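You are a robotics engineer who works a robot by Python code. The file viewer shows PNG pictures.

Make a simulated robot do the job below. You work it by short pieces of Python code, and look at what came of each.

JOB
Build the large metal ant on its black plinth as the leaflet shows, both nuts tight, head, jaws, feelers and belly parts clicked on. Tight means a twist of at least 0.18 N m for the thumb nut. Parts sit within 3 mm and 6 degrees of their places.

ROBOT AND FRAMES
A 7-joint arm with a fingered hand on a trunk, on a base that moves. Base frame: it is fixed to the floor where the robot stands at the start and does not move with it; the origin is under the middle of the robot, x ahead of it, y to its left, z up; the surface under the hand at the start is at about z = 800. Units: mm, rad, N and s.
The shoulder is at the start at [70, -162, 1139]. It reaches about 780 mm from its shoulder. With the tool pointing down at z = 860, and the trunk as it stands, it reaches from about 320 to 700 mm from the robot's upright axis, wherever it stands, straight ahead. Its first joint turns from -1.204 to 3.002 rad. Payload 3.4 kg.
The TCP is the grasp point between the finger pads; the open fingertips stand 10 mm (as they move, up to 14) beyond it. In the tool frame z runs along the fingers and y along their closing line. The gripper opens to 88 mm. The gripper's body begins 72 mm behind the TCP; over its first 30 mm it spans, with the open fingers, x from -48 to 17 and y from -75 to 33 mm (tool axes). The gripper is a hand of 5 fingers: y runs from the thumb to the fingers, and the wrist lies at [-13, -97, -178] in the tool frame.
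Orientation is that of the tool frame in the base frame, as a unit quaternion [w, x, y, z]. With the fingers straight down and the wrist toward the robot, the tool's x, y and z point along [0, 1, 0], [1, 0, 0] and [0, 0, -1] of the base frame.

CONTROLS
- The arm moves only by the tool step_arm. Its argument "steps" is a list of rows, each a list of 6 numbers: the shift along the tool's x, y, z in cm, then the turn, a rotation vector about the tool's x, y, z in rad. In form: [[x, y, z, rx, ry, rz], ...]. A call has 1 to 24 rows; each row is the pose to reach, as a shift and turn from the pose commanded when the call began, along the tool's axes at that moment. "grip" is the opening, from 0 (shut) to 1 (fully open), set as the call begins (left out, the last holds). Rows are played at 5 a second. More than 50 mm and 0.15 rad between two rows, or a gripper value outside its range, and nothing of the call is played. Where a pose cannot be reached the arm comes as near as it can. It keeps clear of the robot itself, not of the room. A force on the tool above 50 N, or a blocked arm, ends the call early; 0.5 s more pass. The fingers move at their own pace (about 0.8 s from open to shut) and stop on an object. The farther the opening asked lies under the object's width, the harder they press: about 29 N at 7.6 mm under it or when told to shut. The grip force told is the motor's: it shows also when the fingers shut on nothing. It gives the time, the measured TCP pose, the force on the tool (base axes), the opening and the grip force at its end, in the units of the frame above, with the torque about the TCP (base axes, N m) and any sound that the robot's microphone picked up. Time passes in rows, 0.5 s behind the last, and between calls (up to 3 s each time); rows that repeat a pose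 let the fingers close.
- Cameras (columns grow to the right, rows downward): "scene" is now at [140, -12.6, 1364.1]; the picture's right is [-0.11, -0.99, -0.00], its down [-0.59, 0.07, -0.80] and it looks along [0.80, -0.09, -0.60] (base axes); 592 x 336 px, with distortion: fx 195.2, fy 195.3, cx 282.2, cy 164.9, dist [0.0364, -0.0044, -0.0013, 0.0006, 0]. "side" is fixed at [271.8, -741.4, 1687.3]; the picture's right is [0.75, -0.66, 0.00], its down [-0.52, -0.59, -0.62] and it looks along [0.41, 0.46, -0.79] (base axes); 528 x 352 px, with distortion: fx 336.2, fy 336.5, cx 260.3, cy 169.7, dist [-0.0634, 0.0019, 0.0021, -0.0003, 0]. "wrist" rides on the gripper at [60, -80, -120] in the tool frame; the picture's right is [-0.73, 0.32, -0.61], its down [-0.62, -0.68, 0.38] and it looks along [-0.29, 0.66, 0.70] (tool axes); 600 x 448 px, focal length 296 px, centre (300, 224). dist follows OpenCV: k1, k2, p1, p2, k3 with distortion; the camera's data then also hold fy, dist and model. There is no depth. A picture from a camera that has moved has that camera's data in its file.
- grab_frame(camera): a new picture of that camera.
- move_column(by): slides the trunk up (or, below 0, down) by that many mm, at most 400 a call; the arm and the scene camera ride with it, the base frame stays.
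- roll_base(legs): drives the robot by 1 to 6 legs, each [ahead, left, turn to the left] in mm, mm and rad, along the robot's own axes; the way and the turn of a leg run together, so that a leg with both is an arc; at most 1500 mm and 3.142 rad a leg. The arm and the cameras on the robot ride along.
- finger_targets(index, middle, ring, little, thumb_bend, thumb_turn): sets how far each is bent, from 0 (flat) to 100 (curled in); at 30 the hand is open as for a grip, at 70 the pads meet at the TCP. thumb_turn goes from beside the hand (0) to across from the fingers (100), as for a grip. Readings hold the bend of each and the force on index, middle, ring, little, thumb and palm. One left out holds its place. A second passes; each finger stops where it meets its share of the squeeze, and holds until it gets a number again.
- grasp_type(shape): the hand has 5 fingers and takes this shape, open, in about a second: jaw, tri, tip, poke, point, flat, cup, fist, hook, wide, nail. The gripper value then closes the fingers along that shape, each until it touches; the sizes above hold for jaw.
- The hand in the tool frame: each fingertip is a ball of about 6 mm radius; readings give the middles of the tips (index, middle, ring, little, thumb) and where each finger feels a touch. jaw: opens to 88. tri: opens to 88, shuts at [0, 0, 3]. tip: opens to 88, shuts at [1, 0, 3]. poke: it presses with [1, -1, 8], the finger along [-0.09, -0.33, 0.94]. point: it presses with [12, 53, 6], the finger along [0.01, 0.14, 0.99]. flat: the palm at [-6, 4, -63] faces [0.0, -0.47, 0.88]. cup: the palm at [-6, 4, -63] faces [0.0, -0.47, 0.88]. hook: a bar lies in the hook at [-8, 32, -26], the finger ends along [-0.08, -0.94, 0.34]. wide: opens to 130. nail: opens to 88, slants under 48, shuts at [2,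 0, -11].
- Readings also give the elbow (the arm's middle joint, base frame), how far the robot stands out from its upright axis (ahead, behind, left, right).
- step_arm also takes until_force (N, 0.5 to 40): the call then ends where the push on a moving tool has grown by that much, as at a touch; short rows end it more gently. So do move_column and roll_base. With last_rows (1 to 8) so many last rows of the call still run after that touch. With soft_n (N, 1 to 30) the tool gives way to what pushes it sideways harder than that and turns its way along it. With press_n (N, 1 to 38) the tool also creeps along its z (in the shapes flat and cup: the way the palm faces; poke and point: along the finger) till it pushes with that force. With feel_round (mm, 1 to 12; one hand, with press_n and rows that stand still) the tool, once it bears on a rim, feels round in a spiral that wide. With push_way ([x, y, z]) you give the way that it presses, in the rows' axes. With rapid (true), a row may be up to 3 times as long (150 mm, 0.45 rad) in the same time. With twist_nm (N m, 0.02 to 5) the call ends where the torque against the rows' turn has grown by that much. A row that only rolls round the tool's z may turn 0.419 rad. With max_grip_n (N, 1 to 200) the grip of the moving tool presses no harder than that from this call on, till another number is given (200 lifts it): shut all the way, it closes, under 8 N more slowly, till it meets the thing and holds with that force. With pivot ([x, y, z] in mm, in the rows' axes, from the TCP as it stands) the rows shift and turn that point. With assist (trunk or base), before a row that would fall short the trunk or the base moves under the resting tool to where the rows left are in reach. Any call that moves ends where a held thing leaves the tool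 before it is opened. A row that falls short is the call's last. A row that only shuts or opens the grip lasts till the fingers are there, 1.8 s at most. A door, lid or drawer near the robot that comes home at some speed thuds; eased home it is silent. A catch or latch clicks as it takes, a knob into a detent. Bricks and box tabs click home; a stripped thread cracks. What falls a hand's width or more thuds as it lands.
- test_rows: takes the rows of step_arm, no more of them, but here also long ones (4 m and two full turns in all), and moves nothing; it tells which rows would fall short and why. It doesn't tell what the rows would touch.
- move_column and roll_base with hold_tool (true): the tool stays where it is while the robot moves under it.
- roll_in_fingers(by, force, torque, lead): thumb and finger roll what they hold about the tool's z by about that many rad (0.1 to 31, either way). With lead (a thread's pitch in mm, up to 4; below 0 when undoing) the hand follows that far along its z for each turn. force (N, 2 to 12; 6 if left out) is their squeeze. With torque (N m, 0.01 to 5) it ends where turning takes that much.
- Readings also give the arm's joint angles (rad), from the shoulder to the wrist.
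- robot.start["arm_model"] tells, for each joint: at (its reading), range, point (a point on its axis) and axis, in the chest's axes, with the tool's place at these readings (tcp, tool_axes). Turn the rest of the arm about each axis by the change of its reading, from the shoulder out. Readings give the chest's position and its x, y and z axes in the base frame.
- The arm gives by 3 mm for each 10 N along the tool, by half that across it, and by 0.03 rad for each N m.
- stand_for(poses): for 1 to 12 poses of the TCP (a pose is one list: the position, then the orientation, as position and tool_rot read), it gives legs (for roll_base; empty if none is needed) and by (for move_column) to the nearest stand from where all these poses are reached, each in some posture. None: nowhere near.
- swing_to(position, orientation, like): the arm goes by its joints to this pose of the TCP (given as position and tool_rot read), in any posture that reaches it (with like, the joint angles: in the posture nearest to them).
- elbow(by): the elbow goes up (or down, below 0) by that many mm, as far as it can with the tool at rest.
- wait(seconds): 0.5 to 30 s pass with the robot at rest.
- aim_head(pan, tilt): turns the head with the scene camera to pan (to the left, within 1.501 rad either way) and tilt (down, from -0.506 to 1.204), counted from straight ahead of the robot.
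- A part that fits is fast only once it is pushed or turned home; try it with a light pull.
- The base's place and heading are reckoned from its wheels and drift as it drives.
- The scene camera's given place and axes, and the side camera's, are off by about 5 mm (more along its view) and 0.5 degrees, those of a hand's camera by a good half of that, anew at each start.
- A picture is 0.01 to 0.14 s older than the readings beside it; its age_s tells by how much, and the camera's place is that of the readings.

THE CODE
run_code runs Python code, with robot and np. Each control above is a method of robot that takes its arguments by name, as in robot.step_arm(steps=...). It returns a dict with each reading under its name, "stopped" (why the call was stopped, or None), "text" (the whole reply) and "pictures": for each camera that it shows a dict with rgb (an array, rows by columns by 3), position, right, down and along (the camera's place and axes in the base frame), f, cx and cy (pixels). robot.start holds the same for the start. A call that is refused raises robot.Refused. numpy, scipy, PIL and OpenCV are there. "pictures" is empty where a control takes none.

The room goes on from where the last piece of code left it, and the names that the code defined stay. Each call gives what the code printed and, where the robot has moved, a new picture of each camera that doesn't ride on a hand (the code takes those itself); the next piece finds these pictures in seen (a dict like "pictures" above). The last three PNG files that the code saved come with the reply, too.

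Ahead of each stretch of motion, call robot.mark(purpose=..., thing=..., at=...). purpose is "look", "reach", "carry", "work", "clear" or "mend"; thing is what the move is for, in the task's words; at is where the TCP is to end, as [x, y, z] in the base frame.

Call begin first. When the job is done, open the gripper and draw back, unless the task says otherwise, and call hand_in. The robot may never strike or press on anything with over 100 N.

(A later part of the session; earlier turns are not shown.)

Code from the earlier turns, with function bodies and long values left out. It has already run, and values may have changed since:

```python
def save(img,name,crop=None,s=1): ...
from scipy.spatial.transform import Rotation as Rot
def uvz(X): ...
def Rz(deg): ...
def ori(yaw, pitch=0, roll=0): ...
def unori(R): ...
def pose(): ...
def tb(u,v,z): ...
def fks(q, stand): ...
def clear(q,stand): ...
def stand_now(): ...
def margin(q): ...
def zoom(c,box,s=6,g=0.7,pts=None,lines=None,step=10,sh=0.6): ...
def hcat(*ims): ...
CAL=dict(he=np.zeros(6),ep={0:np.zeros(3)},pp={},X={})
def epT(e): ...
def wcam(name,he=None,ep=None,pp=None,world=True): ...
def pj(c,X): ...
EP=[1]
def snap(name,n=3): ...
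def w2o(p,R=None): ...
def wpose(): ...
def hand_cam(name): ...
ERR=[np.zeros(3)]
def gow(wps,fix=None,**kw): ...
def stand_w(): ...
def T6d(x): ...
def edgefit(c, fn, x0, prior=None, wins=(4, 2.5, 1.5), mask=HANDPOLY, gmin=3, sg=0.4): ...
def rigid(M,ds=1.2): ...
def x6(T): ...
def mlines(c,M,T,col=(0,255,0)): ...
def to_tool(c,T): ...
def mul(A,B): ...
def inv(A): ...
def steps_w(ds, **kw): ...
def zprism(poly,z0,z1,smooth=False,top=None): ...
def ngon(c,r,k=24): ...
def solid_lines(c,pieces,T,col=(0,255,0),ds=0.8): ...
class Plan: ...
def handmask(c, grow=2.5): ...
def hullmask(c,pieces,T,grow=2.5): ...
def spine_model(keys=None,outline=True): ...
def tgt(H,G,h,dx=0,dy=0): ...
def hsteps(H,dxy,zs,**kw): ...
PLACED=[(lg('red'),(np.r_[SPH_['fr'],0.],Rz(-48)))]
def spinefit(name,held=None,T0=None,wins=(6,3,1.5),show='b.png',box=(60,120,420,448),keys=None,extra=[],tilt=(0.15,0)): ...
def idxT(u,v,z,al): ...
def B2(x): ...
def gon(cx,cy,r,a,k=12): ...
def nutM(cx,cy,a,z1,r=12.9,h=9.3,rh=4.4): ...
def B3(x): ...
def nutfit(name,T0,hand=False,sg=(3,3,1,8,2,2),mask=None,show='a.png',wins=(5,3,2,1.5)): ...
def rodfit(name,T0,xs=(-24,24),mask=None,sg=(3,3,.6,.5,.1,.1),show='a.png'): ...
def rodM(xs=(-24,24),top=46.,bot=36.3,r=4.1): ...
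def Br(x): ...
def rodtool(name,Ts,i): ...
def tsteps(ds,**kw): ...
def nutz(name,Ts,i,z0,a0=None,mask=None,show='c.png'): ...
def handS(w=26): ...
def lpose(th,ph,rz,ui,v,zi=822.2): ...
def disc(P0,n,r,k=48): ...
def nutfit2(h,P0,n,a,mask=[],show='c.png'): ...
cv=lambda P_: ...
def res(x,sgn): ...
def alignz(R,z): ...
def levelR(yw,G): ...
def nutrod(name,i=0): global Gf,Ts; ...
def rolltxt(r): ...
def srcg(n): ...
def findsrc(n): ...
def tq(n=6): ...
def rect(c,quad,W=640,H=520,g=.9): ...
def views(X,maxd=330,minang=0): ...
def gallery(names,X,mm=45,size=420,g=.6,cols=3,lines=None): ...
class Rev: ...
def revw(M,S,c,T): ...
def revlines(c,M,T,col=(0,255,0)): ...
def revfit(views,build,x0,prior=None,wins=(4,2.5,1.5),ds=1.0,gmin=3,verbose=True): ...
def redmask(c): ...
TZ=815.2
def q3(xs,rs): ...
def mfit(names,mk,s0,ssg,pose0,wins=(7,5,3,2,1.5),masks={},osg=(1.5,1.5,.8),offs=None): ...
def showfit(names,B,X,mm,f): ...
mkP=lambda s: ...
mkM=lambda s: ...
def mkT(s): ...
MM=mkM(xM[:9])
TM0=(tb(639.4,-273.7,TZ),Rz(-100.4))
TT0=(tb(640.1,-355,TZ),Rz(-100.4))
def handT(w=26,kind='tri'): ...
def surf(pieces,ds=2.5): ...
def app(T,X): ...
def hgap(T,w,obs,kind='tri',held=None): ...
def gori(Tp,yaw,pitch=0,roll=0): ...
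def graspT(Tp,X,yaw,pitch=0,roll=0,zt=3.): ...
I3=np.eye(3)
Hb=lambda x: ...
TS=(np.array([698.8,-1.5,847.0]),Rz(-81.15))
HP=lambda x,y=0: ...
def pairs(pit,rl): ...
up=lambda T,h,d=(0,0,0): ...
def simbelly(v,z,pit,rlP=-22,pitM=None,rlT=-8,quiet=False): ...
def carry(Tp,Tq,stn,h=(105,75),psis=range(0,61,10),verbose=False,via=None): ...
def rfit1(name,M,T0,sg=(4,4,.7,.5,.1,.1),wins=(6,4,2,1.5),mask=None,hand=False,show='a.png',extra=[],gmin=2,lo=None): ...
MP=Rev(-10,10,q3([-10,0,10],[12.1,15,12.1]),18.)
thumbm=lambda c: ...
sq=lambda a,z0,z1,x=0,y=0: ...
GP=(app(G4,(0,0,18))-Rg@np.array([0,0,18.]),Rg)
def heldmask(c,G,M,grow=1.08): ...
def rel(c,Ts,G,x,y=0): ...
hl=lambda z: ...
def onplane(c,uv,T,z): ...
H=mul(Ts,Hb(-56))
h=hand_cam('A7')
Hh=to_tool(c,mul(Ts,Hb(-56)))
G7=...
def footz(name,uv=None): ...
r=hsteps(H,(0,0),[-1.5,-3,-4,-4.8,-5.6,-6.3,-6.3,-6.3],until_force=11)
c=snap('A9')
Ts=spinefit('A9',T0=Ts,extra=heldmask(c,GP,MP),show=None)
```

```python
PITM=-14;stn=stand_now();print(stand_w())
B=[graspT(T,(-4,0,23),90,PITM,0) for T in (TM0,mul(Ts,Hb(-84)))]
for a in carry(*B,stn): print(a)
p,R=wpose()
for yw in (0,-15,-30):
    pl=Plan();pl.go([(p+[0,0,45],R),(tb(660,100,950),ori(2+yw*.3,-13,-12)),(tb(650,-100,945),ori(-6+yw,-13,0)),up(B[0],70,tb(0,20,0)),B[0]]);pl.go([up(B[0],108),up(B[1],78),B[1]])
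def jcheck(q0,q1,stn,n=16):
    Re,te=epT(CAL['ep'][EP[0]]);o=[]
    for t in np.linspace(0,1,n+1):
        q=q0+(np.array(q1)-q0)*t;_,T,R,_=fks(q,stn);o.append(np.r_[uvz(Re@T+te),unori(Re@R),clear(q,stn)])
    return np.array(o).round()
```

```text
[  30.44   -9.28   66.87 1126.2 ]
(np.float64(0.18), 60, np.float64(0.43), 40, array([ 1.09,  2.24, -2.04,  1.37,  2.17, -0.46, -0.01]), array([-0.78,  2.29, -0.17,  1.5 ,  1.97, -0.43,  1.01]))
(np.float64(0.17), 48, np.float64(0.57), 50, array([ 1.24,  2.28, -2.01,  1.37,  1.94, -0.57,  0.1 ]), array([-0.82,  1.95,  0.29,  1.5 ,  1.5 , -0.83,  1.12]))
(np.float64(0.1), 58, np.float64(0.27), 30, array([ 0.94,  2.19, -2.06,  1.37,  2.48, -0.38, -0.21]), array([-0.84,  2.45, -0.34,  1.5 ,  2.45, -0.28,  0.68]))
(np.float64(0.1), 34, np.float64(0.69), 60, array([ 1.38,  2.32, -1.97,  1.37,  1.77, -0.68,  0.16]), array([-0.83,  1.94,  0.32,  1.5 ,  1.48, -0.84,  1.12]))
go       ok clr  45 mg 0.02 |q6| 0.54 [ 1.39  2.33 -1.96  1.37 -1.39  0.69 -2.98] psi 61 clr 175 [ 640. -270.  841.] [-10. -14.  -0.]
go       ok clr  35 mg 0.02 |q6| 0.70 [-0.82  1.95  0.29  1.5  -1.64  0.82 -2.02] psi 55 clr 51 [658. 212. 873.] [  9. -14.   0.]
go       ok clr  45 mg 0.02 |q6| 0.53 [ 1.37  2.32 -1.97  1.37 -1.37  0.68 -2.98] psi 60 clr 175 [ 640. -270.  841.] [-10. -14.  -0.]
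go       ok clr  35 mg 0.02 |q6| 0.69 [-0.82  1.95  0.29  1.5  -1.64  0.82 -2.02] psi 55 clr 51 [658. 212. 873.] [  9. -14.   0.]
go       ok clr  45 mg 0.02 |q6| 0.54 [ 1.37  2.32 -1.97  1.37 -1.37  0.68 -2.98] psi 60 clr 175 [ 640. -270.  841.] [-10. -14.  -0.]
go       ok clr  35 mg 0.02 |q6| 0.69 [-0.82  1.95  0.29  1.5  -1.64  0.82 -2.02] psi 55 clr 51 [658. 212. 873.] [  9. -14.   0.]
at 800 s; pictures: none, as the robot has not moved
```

```python
def trial(pit,rl,which='M',q0=None,p0=None,quiet=True):
    Tp,X,xh=dict(M=(TM0,(-4,0,23),-84),T=(TT0,(2,0,23),-116.5))[which]
    B=[graspT(T,X,90,pit,rl) for T in (Tp,mul(Ts,Hb(xh)))];pl=Plan(q0);p,R=pl.pose();res=[]
    for wps in ([(p+[0,0,45],R),(tb(660,100,950),ori(2,pit,rl)),(tb(650,-100,945),ori(-6,pit,rl)),up(B[0],70,tb(0,20,0)),B[0]],[up(B[0],60),up(B[0],100,tb(5,120,0)),up(B[1],80,tb(0,-60,0)),up(B[1],50),B[1]]):
        pl.go(wps,quiet=quiet);res.append((pl.o[:,0].all(),round(pl.o[:,1].min()),round(pl.o[:,2].min(),2),round(pl.o[:,3].min(),2),round(margin(pl.q),2)))
    return np.array(res,float).tolist(),pl.q
for pit in (-8,-14,-20):
    for rl in (-10,-20):
        o,q=trial(pit,rl);print(pit,rl,'M',o,'T',trial(pit,rl,'T',q)[0])
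```

```text
-8 -10 M [[1.0, 45.0, 0.21, 0.01, 0.44], [1.0, 39.0, 0.19, 0.01, 0.35]] T [[0.0, 41.0, 0.02, 0.3, 0.02], [0.0, 32.0, 0.02, 0.45, 0.21]]
-8 -20 M [[1.0, 45.0, 0.22, 0.28, 0.4], [1.0, 29.0, 0.2, 0.24, 0.24]] T [[1.0, 31.0, 0.21, 0.07, 0.4], [1.0, 22.0, 0.13, 0.04, 0.13]]
-14 -10 M [[1.0, 45.0, 0.19, 0.35, 0.19], [1.0, 53.0, 0.15, 0.36, 0.3]] T [[0.0, 54.0, 0.02, 0.54, 0.02], [0.0, 45.0, 0.02, 0.68, 0.17]]
-14 -20 M [[1.0, 45.0, 0.25, 0.23, 0.46], [1.0, 43.0, 0.22, 0.23, 0.22]] T [[1.0, 44.0, 0.02, 0.44, 0.02], [0.0, 37.0, 0.02, 0.55, 0.11]]
-20 -10 M [[1.0, 45.0, 0.1, 0.65, 0.1], [1.0, 57.0, 0.1, 0.68, 0.18]] T [[0.0, 58.0, 0.02, 0.77, 0.02], [0.0, 54.0, 0.02, 0.8, 0.13]]
-20 -20 M [[1.0, 45.0, 0.26, 0.41, 0.28], [1.0, 52.0, 0.16, 0.41, 0.16]] T [[0.0, 54.0, 0.02, 0.55, 0.02], [0.0, 46.0, 0.02, 0.59, 0.1]]
at 800 s; pictures: none, as the robot has not moved
```

```python
PITM,RLM=-13,-17
print(trial(PITM,RLM)[0])
B0=graspT(TM0,(-5.5,0,23),90,PITM,RLM);p,R=wpose()
robot.mark(purpose='clear',thing='small belly part',at=[float(a) for a in w2o(p+[0,0,48])]);ERR[0]=np.zeros(3)
r=gow([(p+[0,0,-1.8],R,.7),(p+H[1]@[-2,0,22],R,8),(p+H[1]@[-3,0,50],R,14)],grip=0.40,fix=0)
c=snap('A10');Ts=spinefit('A10',T0=Ts,extra=heldmask(c,to_tool(c,mul(Ts,Hb(-56))),MP),show=None)
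Tx=rfit1('A10',MP,mul(Ts,Hb(-56)),sg=(1,1,2,2,2,2),wins=(3,2,1.5),show='b.png')
robot.mark(purpose='reach',thing='middle belly part',at=[float(a) for a in w2o(B0[0])])
r=gow([(tb(660,110,955),ori(2,PITM,RLM)),(tb(650,-110,948),ori(-6,PITM,RLM)),up(B0,72,tb(0,25,0)),up(B0,45)+(20,)],grip=0.82,fix=0)
c=snap('A11');TM1=rfit1('A11',MM,TM0,wins=(8,5,3,1.5));print(uvz(TM1[0]),r['fingertips'])
```

```text
[[1.0, 45.0, 0.25, 0.19, 0.45], [1.0, 44.0, 0.23, 0.2, 0.26]]
t 804.0 F [-0.2, -0.6, 0.2] T [-0.04, -0.01, -0.01] w 34.9 ff 0.1 [0.0, 0.0, 0.1, 0.0, 0.1, 0.0] q [-0.714, 2.278, -0.007, 1.524, -1.532, 0.897, -2.077]
   world [690.71  60.09 919.9 ] [  8.76 -12.79 -21.21] err [-0.34  1.25  2.49] psi 35 clear 67
edgefit n 273 median 0.10 x [698.87  -0.62 847.93 -81.27] sd [0.13 0.14 0.34 0.04]
revfit n [137] median 0.21  x [ 0.53  0.34  1.3   1.08 -0.57 -0.41]  sd [0.45 0.57 0.66 0.66 0.62 1.71]
t 808.1 F [0.6, -0.9, -0.4] T [-0.01, 0.02, 0.0] w 72.1 ff 0.0 [0.0, 0.1, 0.0, 0.0, 0.1, 0.1] q [0.581, 2.258, -1.794, 1.618, -1.461, 0.33, -2.574]
   world [ 578.91 -380.68  887.6 ] [-10.51 -12.96 -17.23] err [-0.32  0.83  1.6 ] psi 23 clear 133
revfit n [464] median 0.27  x [ 0.73  0.07  0.45 -0.01 -0.03  0.  ]  sd [0.18 0.14 0.29 0.18 0.09 0.1 ]
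[ 639.47 -274.42  815.65] [[6.9, 42.3, 4.3], [-7.4, 41.6, 2.9], [-21.7, -5.9, -47.0], [-31.1, -7.3, -51.7], [0.3, -42.9, 1.6]]
at 808 s; pictures: scene, side, b.png, a.png
```

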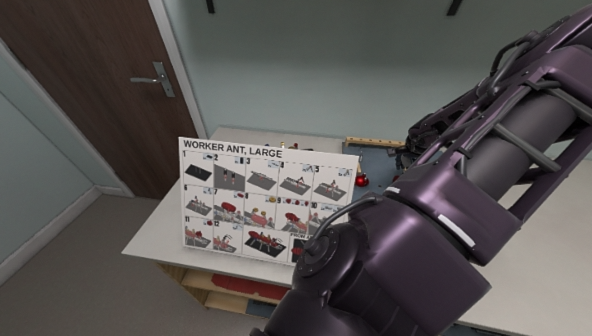

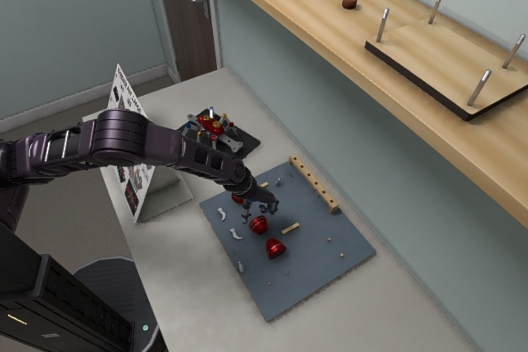

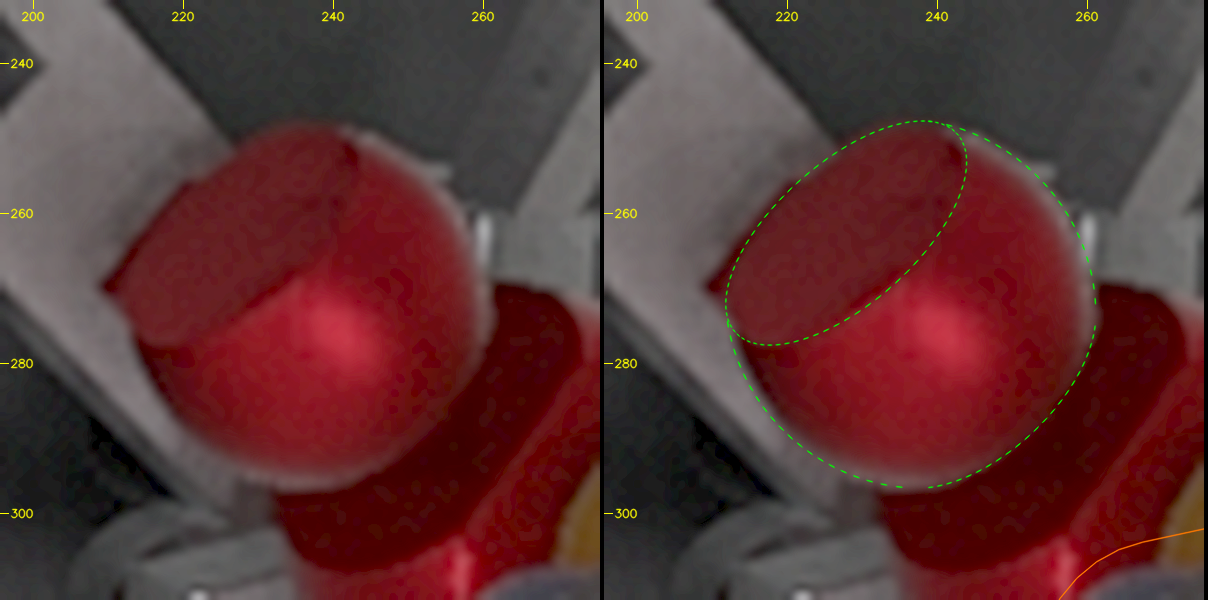

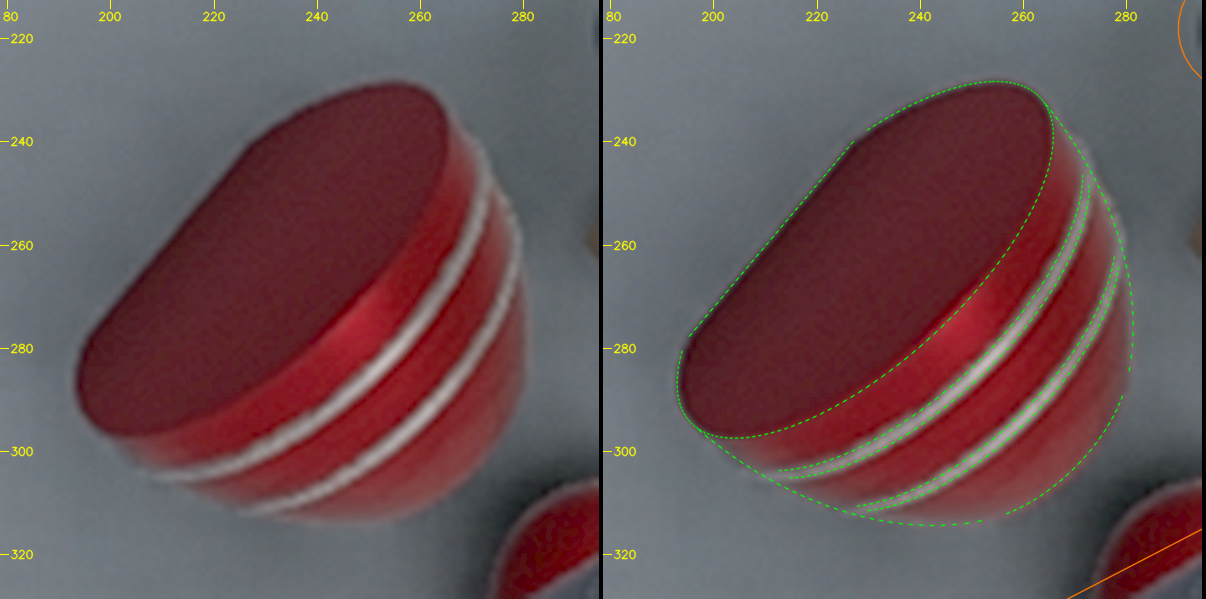

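```python
B0=graspT(TM1,(-5.5,0,22.5),90,PITM,RLM);p,R=wpose();d=B0[0]-p;print(d)
r=steps_w([d*[.3,.3,.12],d*[.7,.7,.35],d*[1,1,.6],d*[1,1,.82],d*[1,1,.95],d])
c=snap('A12');TM2=rfit1('A12',MM,TM1);print(uvz(TM2[0]),to_tool(c,(app(TM2,(-5.5,0,MM.zc)),I3))[0],r['fingertips'])
save(zoom(c,(100,150,360,380),4),'b.png')
```

```text
[  0.28  -1.54 -46.66]
t 809.8 F [0.0, -0.5, 0.1] T [0.02, -0.01, 0.02] w 72.1 ff 0.2 [0.0, 0.0, 0.0, 0.0, 0.0, 0.0] q [0.536, 2.126, -1.881, 1.564, -1.642, 0.202, -2.325]
   moved [  0.64  -1.68 -47.7 ] world [ 579.55 -382.36  839.9 ] [-10.47 -12.82 -17.05] clear 120
revfit n [211] median 0.28  x [-0.47 -1.14  0.22  0.03  0.01  0.  ]  sd [0.22 0.15 0.31 0.21 0.09 0.1 ]
[ 638.32 -273.96  815.87] [ 0.51 -1.59  2.79] [[6.9, 42.3, 4.3], [-7.4, 41.6, 2.9], [-21.7, -5.9, -47.0], [-31.1, -7.3, -51.7], [0.3, -42.9, 1.6]]
at 810 s; pictures: scene, side, a.png, b.png
```

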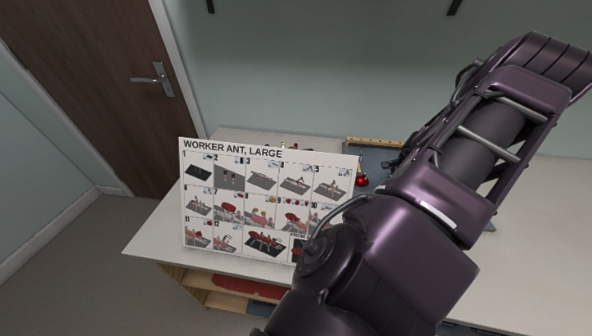

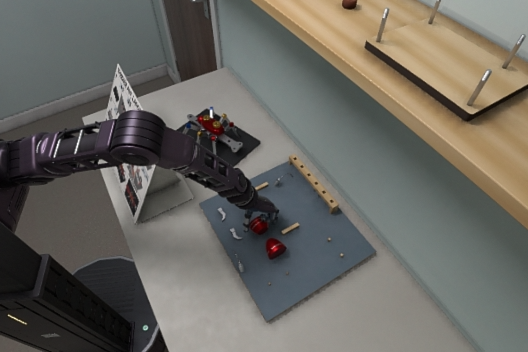

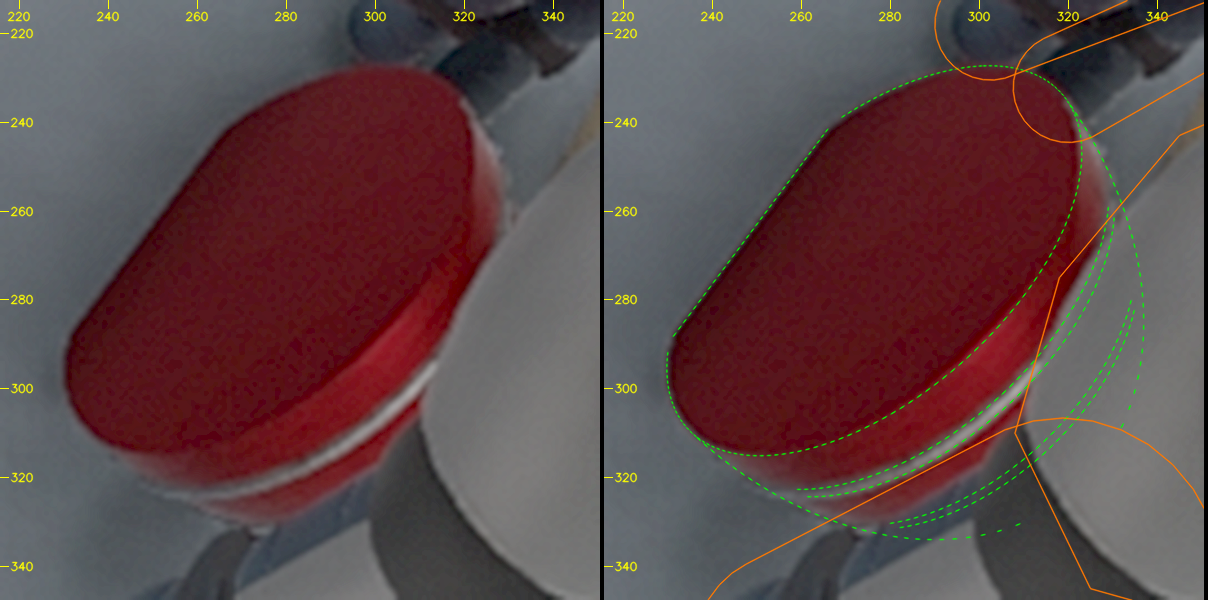

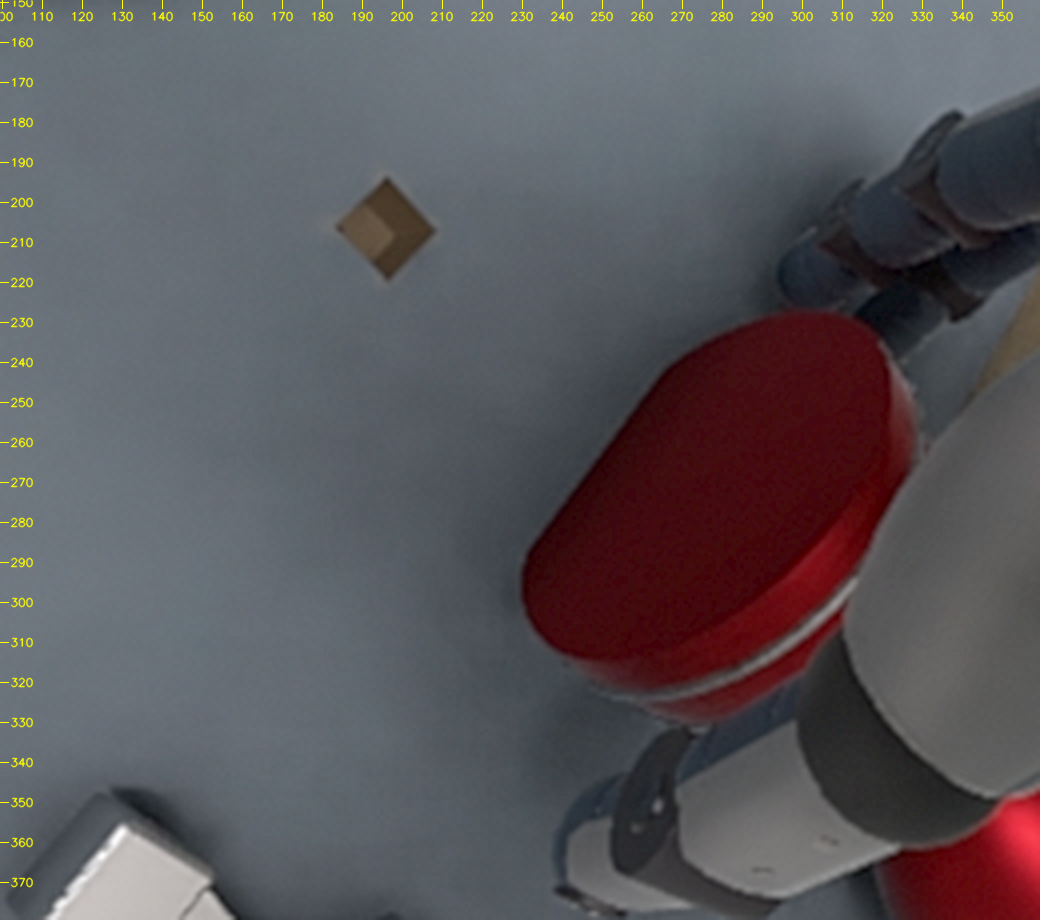

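```python
def sqfit(c,T0,a=4.3,z=0):
    def fn(x):
        t=np.linspace(-.8,.8,9)*x[3];P_=np.r_[np.c_[t,0*t+x[3]],np.c_[t,0*t-x[3]],np.c_[0*t+x[3],t],np.c_[0*t-x[3],t]];T_=np.r_[[[1.,0]]*18,[[0,1.]]*18];R2=Rz(x[2])
        return app(T0,np.c_[P_,np.full(36,z)]@R2.T+[x[0],x[1],0]),np.c_[T_,np.zeros(36)]@R2.T@T0[1].T
    return edgefit(c,fn,[0,0,0,a],lambda x:(x-[0,0,0,a])/[5,5,2,.3],wins=(5,3,1.5),mask=None,gmin=1.5)
xh12=sqfit(wcam('A12'),mul(TM2,Hb(-60)));xh11=sqfit(wcam('A11'),mul(TM1,Hb(-60)))
r=tsteps([(.3,-1.2,-.8)]*6,grip=0.,max_grip_n=16);print(r['fingertips'])
c=snap('A13');TM3=rfit1('A13',MM,TM2,sg=(3,3,1,1,1,1),mask=thumbm(c),show=None);GM=to_tool(c,TM3);print(x6(GM),app(GM,(-5.5,0,MM.zc)));xh13=sqfit(c,mul(TM3,Hb(-60)))
robot.mark(purpose='carry',thing='middle belly part',at=[float(a) for a in w2o(tgt(mul(Ts,Hb(-84)),GM,0)[0])])
r=steps_w([(0,0,z) for z in (1.5,4,8,13,20,29,39,48,53)],until_force=10);print(r['fingertips'])
c=snap('A14');G2=rfit1('A14',MM,GM,sg=(2,2,2,3,3,3),mask=thumbm(c),hand=True);print(x6(G2));save(zoom(c,(120,170,340,350),5),'b.png')
```

```text
edgefit n 36 median 0.05 x [-0.15 -0.12 -0.09  4.57] sd [0.09 0.1  1.55 0.07]
edgefit n 36 median 0.03 x [-0.39 -0.13  0.17  4.57] sd [0.11 0.12 1.76 0.08]
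t 811.5 F [0.1, -1.5, 0.3] T [-0.01, -0.03, 0.02] w 44.6 ff 16.1 [7.3, 7.5, 0.1, 0.1, 14.4, 0.0] q [0.532, 2.129, -1.876, 1.569, -1.649, 0.206, -2.32]
   > mean force: [0.0, -0.06, 0.17]
   > touch: [[7.4, 27.6, 3.2], [-4.8, 25.3, 3.1], -, -, [1.5, -25.9, 2.1]]
   moved [1.37 1.33 0.8 ] world [ 580.92 -381.03  840.7 ] [-10.49 -12.89 -17.14] clear 120
[[6.7, 30.6, 3.4], [-6.7, 27.7, 2.6], [-21.0, -5.9, -49.9], [-30.5, -7.2, -54.4], [0.4, -29.5, 2.6]]
revfit n [186] median 0.19  x [-1.46  1.95 -0.01 -0.1  -0.27 -0.06]  sd [0.18 0.35 0.32 0.24 0.22 0.77]
[   1.55    4.25   25.17 -179.94  -16.85 -167.18] [ 0.7  -0.55  3.38]
edgefit n 36 median 0.07 x [ 0.51 -0.76 -0.15  4.56] sd [0.1  0.1  1.57 0.07]
t 814.3 F [-0.6, 0.6, -2.3] T [0.01, -0.02, 0.02] w 43.8 ff 16.2 [7.9, 7.5, 0.0, 0.1, 15.3, 0.0] q [0.588, 2.274, -1.787, 1.611, -1.415, 0.344, -2.63]
   > touch: [[7.5, 27.3, 3.4], [-7.0, 24.6, 2.7], -, -, [1.7, -25.9, 2.1]]
   moved [-2.23 -2.66 53.1 ] world [ 578.69 -383.68  893.8 ] [-10.33 -12.92 -17.12] clear 137
[[7.4, 30.5, 3.4], [-7.1, 28.2, 2.4], [-22.0, -4.8, -53.9], [-30.9, -5.6, -59.7], [-0.3, -30.3, 2.1]]
revfit n [199] median 0.21  x [ 0.15 -0.05 -0.18 -0.17 -0.24  0.77]  sd [0.18 0.48 0.32 0.23 0.22 1.13]
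[   1.46    4.24   25.4  -179.71  -16.66 -166.48]
at 814 s; pictures: scene, side, a.png, b.png
```

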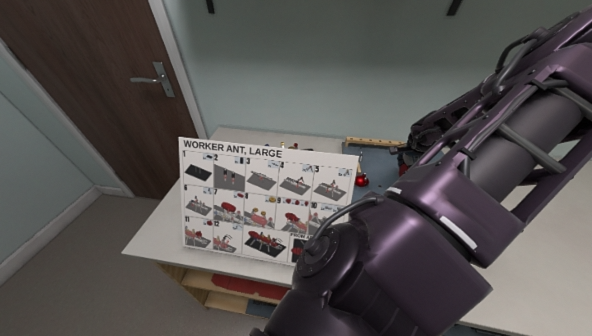

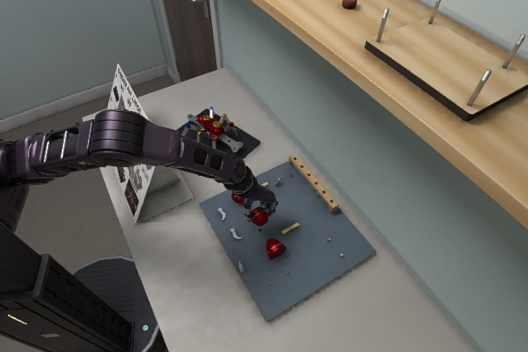

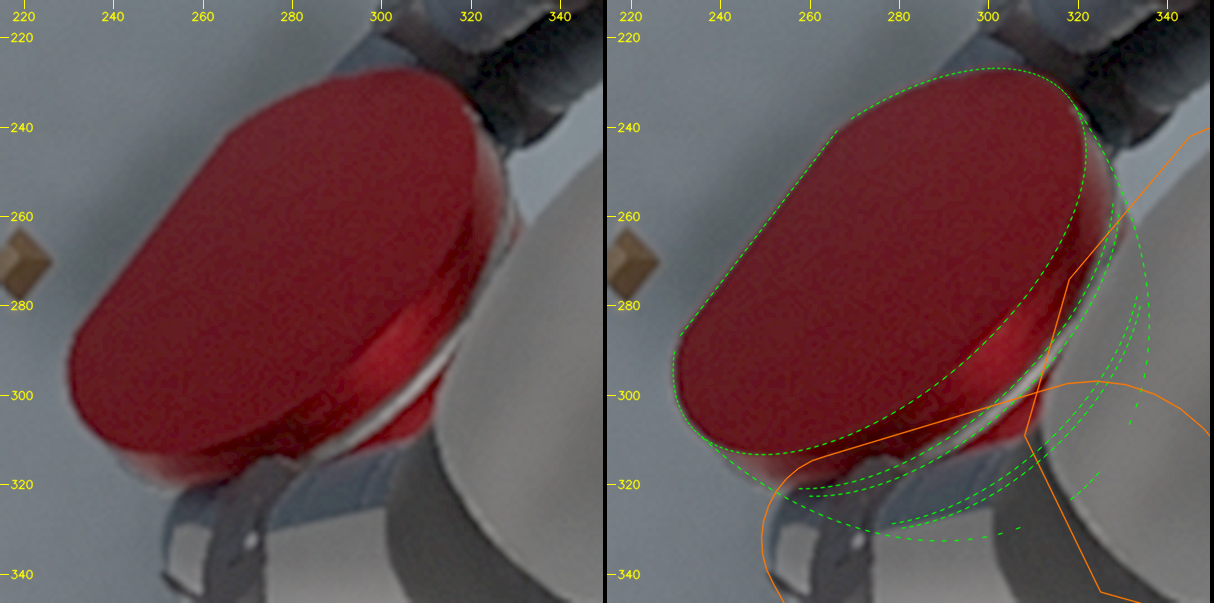

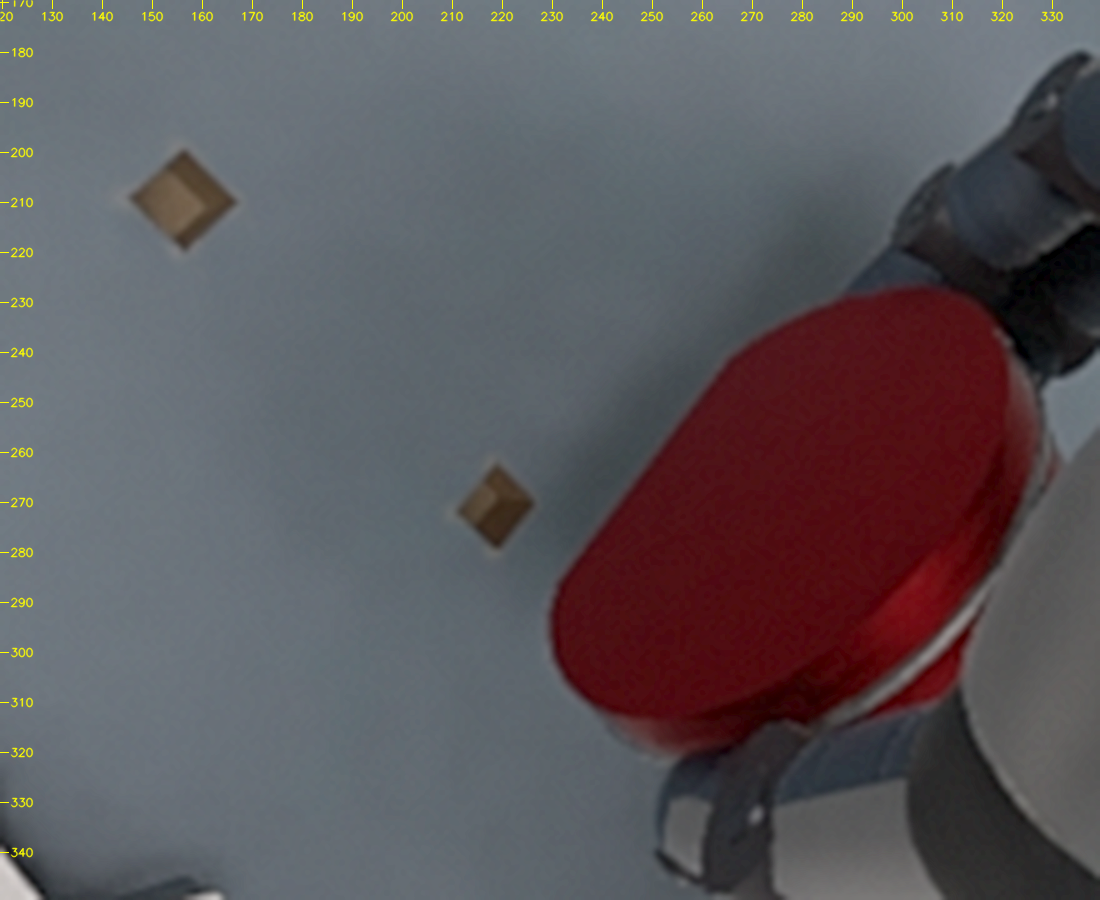

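```python
c=wcam('A14');T_=(np.r_[TM3[0][:2],TZ+.5],TM3[1]);a=sqfit(c,T_);b=sqfit(c,mul(T_,Hb(-60)));print('spacing',a[:2]-b[:2])
GM=G2;T1=tgt(mul(Ts,Hb(-84)),GM,0);p,R=wpose();ERR[0]=np.zeros(3);Hx=Ts[1][:,0]
wps=[(tb(645,-215,935),R),(tb(652,-60,957),ori(-2,PITM,RLM)),up(T1,84,tb(0,-55,0)),up(T1,66,-4*Hx),up(T1,44,-4*Hx)+(14,)]
pl=Plan();pl.go([w[:2] for w in wps]);pl.go([T1])
r=gow(wps,fix=0)
c=snap('A15');G2=rfit1('A15',MM,GM,sg=(2,2,2,3,3,3),mask=thumbm(c),hand=True,wins=(3,2,1.5));print(x6(G2));GM=G2
Ts=spinefit('A15',T0=Ts,box=(60,100,420,448),extra=heldmask(c,GM,MM)+heldmask(c,to_tool(c,mul(Ts,Hb(-56))),MP));E=rel(c,Ts,GM,-84)
```

```text
edgefit n 36 median 0.02 x [ 1.17 -1.57 -0.2   4.48] sd [0.15 0.14 2.14 0.1 ]
edgefit n 36 median 0.04 x [ 1.5  -1.66  0.02  4.56] sd [0.11 0.12 1.79 0.08]
spacing [-0.33  0.09]
go       ok clr  67 mg 0.22 |q6| 0.35 [-0.77  2.3   0.05  1.47 -1.43  0.86 -2.09] psi 34 clr 67 [657. 218. 917.] [  9. -14. -16.]
go       ok clr  46 mg 0.25 |q6| 0.77 [-0.9   2.3   0.06  1.45 -1.48  0.77 -2.01] psi 31 clr 46 [659. 214. 873.] [  9. -14. -16.]
t 818.8 F [-1.0, 0.0, -1.5] T [0.0, 0.0, -0.01] w 43.2 ff 16.3 [7.7, 7.5, 0.1, 0.0, 15.0, 0.0] q [-0.775, 2.306, 0.061, 1.464, -1.429, 0.869, -2.1]
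   > touch: [[6.6, 27.1, 3.2], [-6.5, 24.4, 3.9], -, -, [-1.0, -26.0, 3.0]]
   world [687.05  94.21 916.3 ] [  9.19 -13.87 -16.39] err [ 0.8   1.84 -0.94] psi 35 clear 68
revfit n [201] median 0.22  x [-0.82 -0.51  0.79  0.48  0.32 -0.79]  sd [0.2  0.5  0.34 0.24 0.22 1.17]
[   2.06    3.56   24.54  179.73  -16.86 -167.1 ]
edgefit n 172 median 0.16 x [697.9    1.29 849.92 -81.18] sd [0.15 0.21 0.36 0.06]
   part in hole frame [-4.63  1.23 41.88  0.51  0.36 -1.05] peg tip [-4.69  1.05 31.88]
at 819 s; pictures: scene, side, a.png, b.png
```

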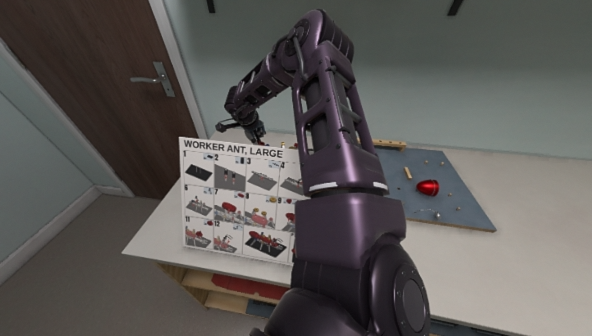

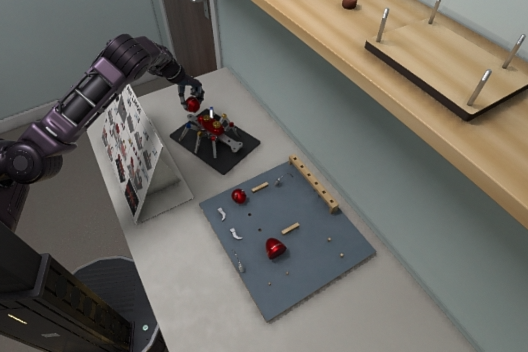

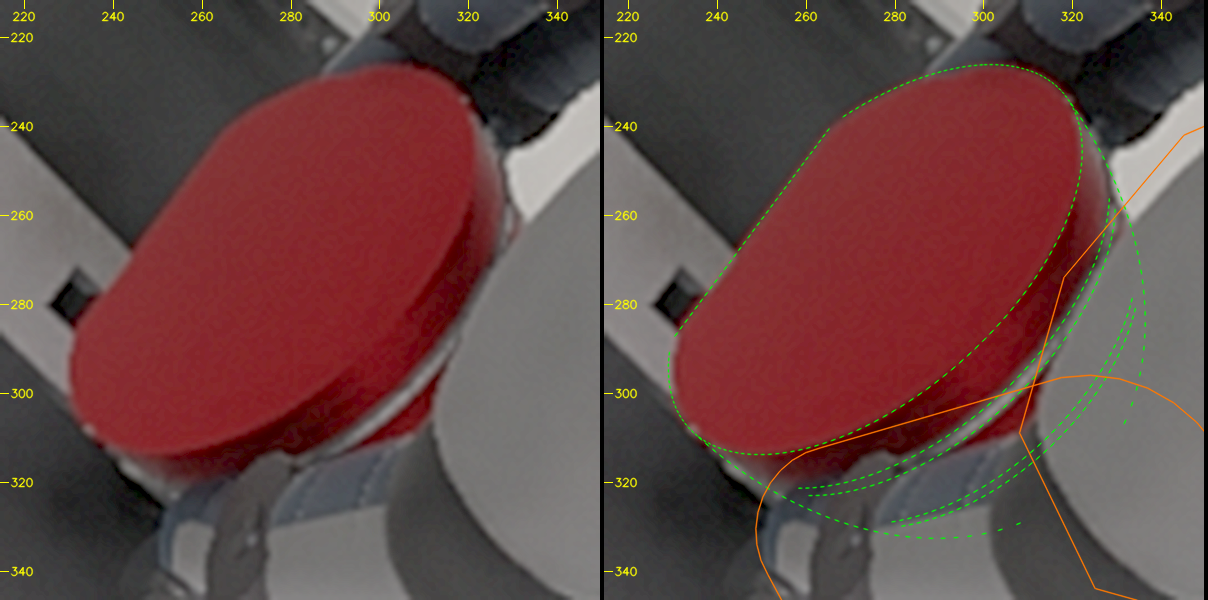

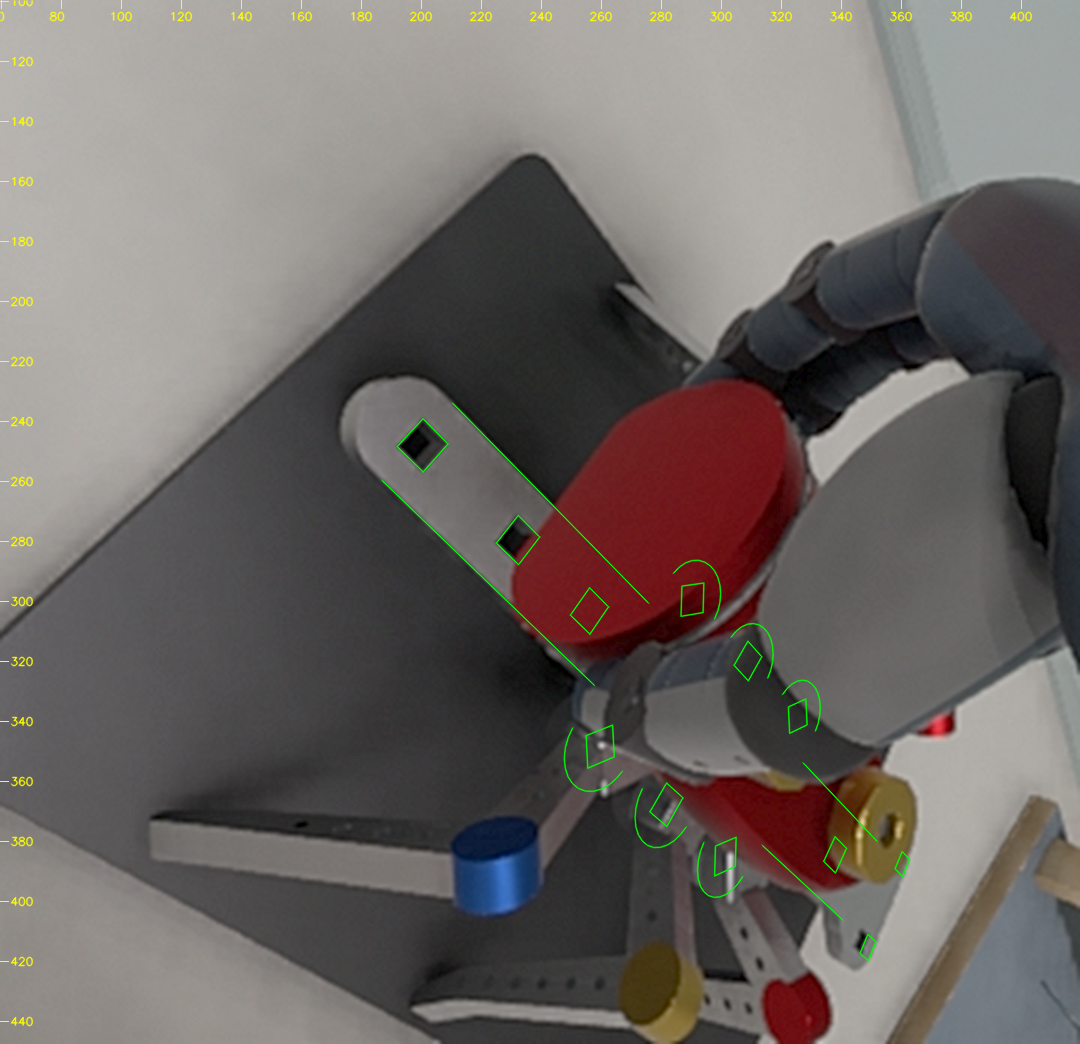

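```python
code='''
def spfit(name,T0,extra=[],z=847.1,sz=.25,wins=(5,3,1.5),show='b.png',box=(100,150,380,400),keys=None,syaw=.15):
    c=wcam(name);m=handmask(c)+list(extra)
    for P_,Tr in PLACED: m+=hullmask(c,P_,mul(T0,Tr),3.5)
    for x_ in (-24,24): m+=hullmask(c,[zprism(ngon((x_,0),13.5,12),37,51)],T0,3)
    for M_,x_ in ONANT: m+=heldmask(c,to_tool(c,mul(T0,Hb(x_))),M_)
    x0=x6(T0);M=spine_model(keys)
    x=edgefit(c,rigid(M,.8),x0,lambda x:(x-np.r_[x0[:2],z,-81.22,0,0])/[5,5,sz,syaw,.1,.1],wins=wins,mask=m,gmin=2);T=T6d(x)
    if show: save(zoom(c,box,4,lines=mlines(c,M,T),step=20),show)
    return T
def gfit(name,M,G,sd=.15,sr=(1,1,1),mask=None,wins=(3,2,1.5),show='a.png',extra=[]):
    # in-hand fit with the depth along the camera's ray held
    h=hand_cam(name);m=(thumbm(h) if mask is None else mask)+list(extra);cen=np.array([0,0,M.zc]);C=app(G,cen);d=C-h['position'];d/=np.linalg.norm(d)
    def mk(x): R=G[1]@Rot.from_euler('ZYX',x[3:],degrees=True).as_matrix();return (C+x[:3]-R@cen,R)
    x=revfit([(h,m)],lambda x:[(M,mk(x))],np.zeros(6),lambda x:np.r_[x[:3]/2,x[:3]@d/sd,x[3:]/np.array(sr)],wins=wins,gmin=2);T=mk(x)
    if show:
        uv=pj(h,app(T,M.cloud()));m0=(uv.min(0)+uv.max(0))/2;half=max(np.ptp(uv,axis=0).max()/2+14,40);b=(m0[0]-half,m0[1]-half,m0[0]+half,m0[1]+half);s=300/half
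        save(hcat(zoom(h,b,s,g=.55,step=20),zoom(h,b,s,g=.55,step=20,lines=revlines(h,M,T))),show)
    return T
'''
open('lib42.py','w').write(code);exec(code)
MP=Rev(-10,10,q3([-10,0,10],[12.1,15,12.1]),19.);ONANT=[(MP,-56)]
GM0=T6d([1.5,4.25,25.4,-179.8,-16.8,-167.0])
GM=gfit('A15',MM,GM0,show=None);print(x6(GM))
Ts=spfit('A15',TS,extra=heldmask(c,GM,MM),show=None);E=rel(c,Ts,GM,-84)
H=mul(Ts,Hb(-84));T1=tgt(H,GM,13.5,dx=-1.5);ERR[0]=np.zeros(3)
r=gow([(T1[0]+[0,0,14]-2*Hx,T1[1],9),T1+(5,)],fix=0,until_force=6)
c=snap('A16');GM=gfit('A16',MM,GM0);print(x6(GM));Ts=spfit('A16',Ts,extra=heldmask(c,GM,MM));E=rel(c,Ts,GM,-84)
```

```text
revfit n [200] median 0.29  x [ 0.17  0.05 -0.02  0.67  0.44 -0.06]  sd [0.08 0.11 0.13 0.22 0.19 0.8 ]
[   1.83    4.27   25.34  179.42  -17.07 -166.84]
edgefit n 165 median 0.06 x [698.64   0.66 847.21 -81.13   0.58   0.01] sd [0.17 0.27 0.41 0.07 0.18 0.2 ]
   part in hole frame [-5.25  1.21 43.06  0.69  0.22 -0.89] peg tip [-5.29  1.05 33.06]
t 820.6 F [-0.2, 0.3, -1.6] T [0.0, 0.0, 0.03] w 43.2 ff 15.6 [7.5, 7.5, 0.1, 0.0, 15.1, 0.1] q [-0.845, 2.314, 0.045, 1.482, -1.494, 0.803, -1.986]
   > touch: [[7.3, 27.6, 2.3], [-7.1, 24.5, 3.5], -, -, [0.5, -25.8, 2.8]]
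   world [686.92  91.4  888.  ] [  8.   -12.54 -16.73] err [0.87 0.75 1.29] psi 32 clear 50
revfit n [198] median 0.22  x [ 0.19 -0.04  0.02  0.59  0.42 -0.29]  sd [0.07 0.11 0.13 0.21 0.18 0.78]
[   1.85    4.1    25.39  179.5   -17.08 -167.08]
edgefit n 112 median 0.06 x [699.19   0.92 847.09 -81.28   0.31   0.01] sd [0.2  0.28 0.38 0.08 0.17 0.2 ]
   part in hole frame [-1.85  0.13 15.3  -0.33  0.14  0.22] peg tip [-1.88  0.16  5.3 ]
at 821 s; pictures: scene, side, a.png, b.png
```

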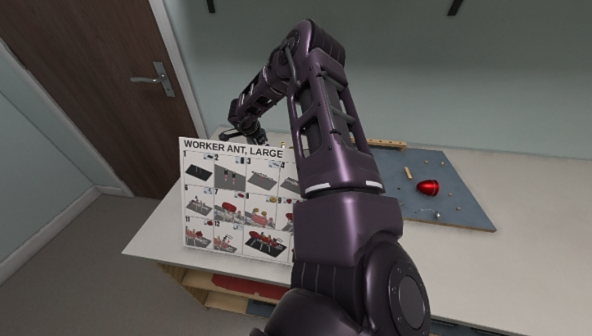

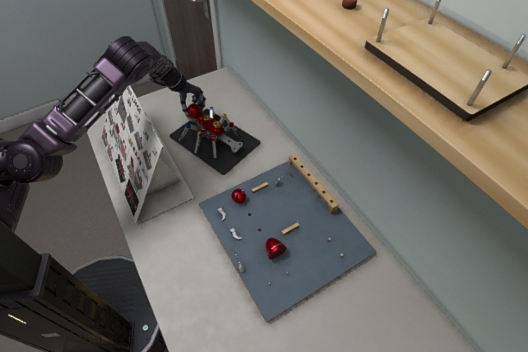

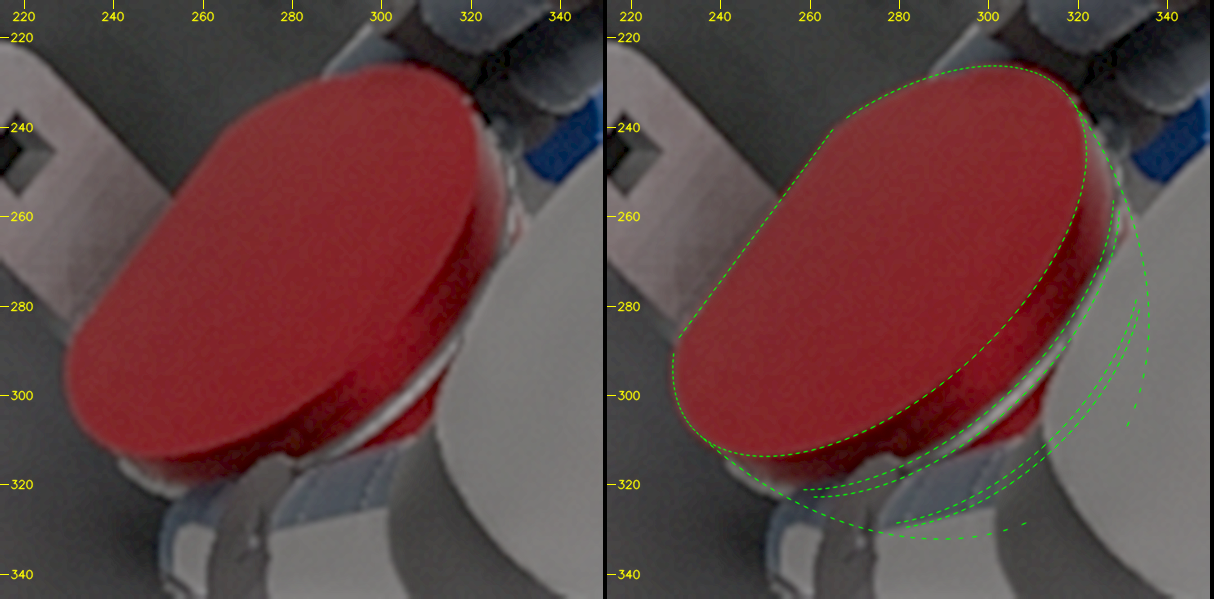

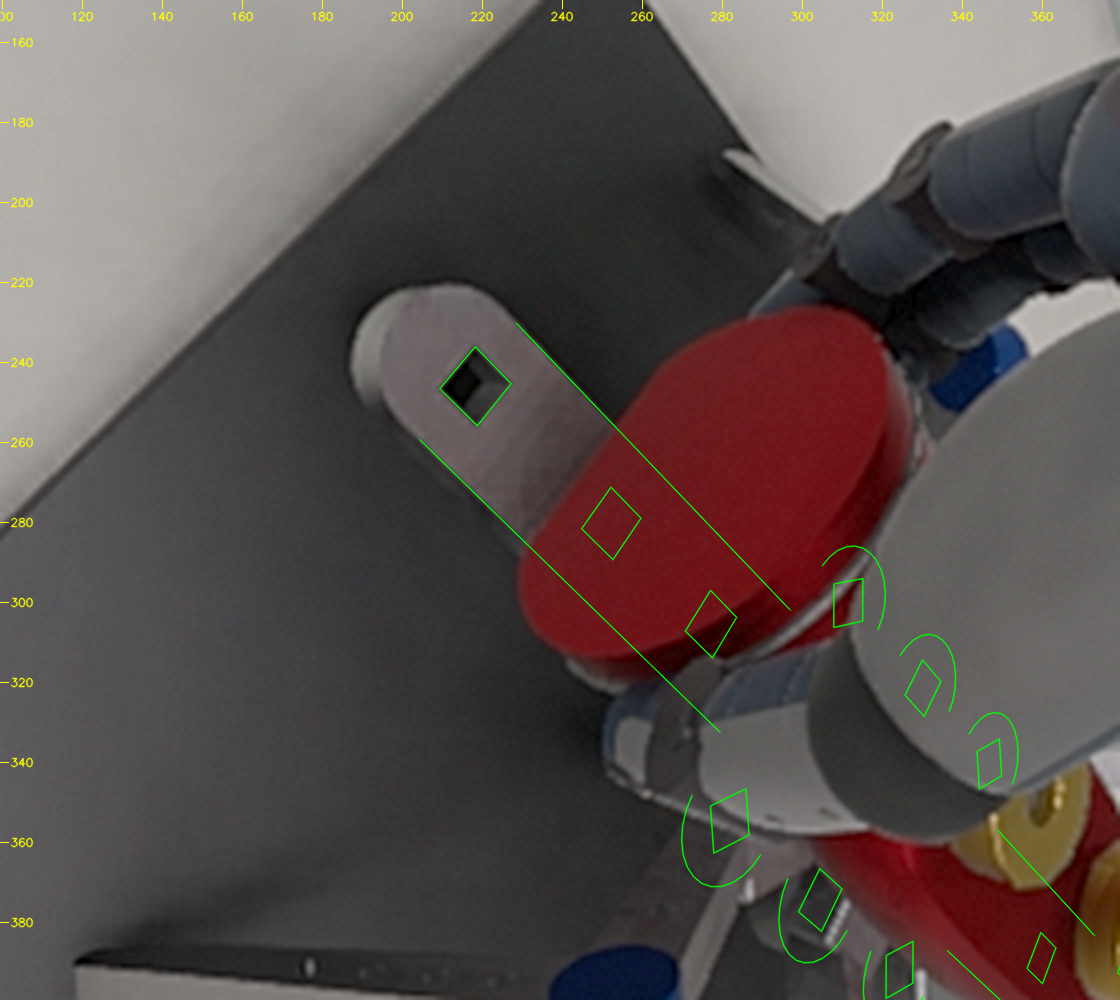

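```python
H=mul(Ts,Hb(-84))
r=steps_w([H[1]@np.array(a) for a in [(1,-.1,-.5),(2,-.15,-1.5),(2,-.15,-3),(2,-.15,-4.5),(2,-.15,-6),(2,-.15,-7.5),(2,-.15,-9),(2,-.15,-11),(2,-.15,-13),(2,-.15,-15)]],until_force=4.5)
c=snap('A17');GM=gfit('A17',MM,GM0,sr=(2,2,2));print(x6(GM));Ts=spfit('A17',Ts,extra=heldmask(c,GM,MM),show=None);E=rel(c,Ts,GM,-84)
```

```text
t 822.9 F [0.3, -0.4, 0.9] T [-0.01, 0.01, 0.03] w 40.0 ff 16.5 [7.9, 7.7, 0.0, 0.0, 15.3, 0.0] q [-0.887, 2.313, 0.047, 1.475, -1.517, 0.773, -1.958]
   > touch: [[6.5, 27.3, 4.4], [-6.8, 24.5, 3.3], -, -, [0.2, -26.0, 2.4]]
   moved [ -0.02  -3.3  -15.5 ] world [686.9  88.1 872.5] [  8.   -12.54 -16.73] clear 44
revfit n [202] median 0.28  x [ 0.74  0.28  0.08  0.4  -0.45  0.09]  sd [0.07 0.11 0.13 0.24 0.18 1.09]
[   2.07    4.56   25.52  179.9   -16.27 -166.82]
edgefit n 93 median 0.08 x [698.98   0.15 846.49 -81.23   0.33  -0.  ] sd [0.31 0.42 0.58 0.1  0.2  0.2 ]
   part in hole frame [ 0.57  0.41  0.1  -0.57 -0.76  0.61] peg tip [ 0.71  0.51 -9.9 ]
at 823 s; pictures: scene, side, a.png
```

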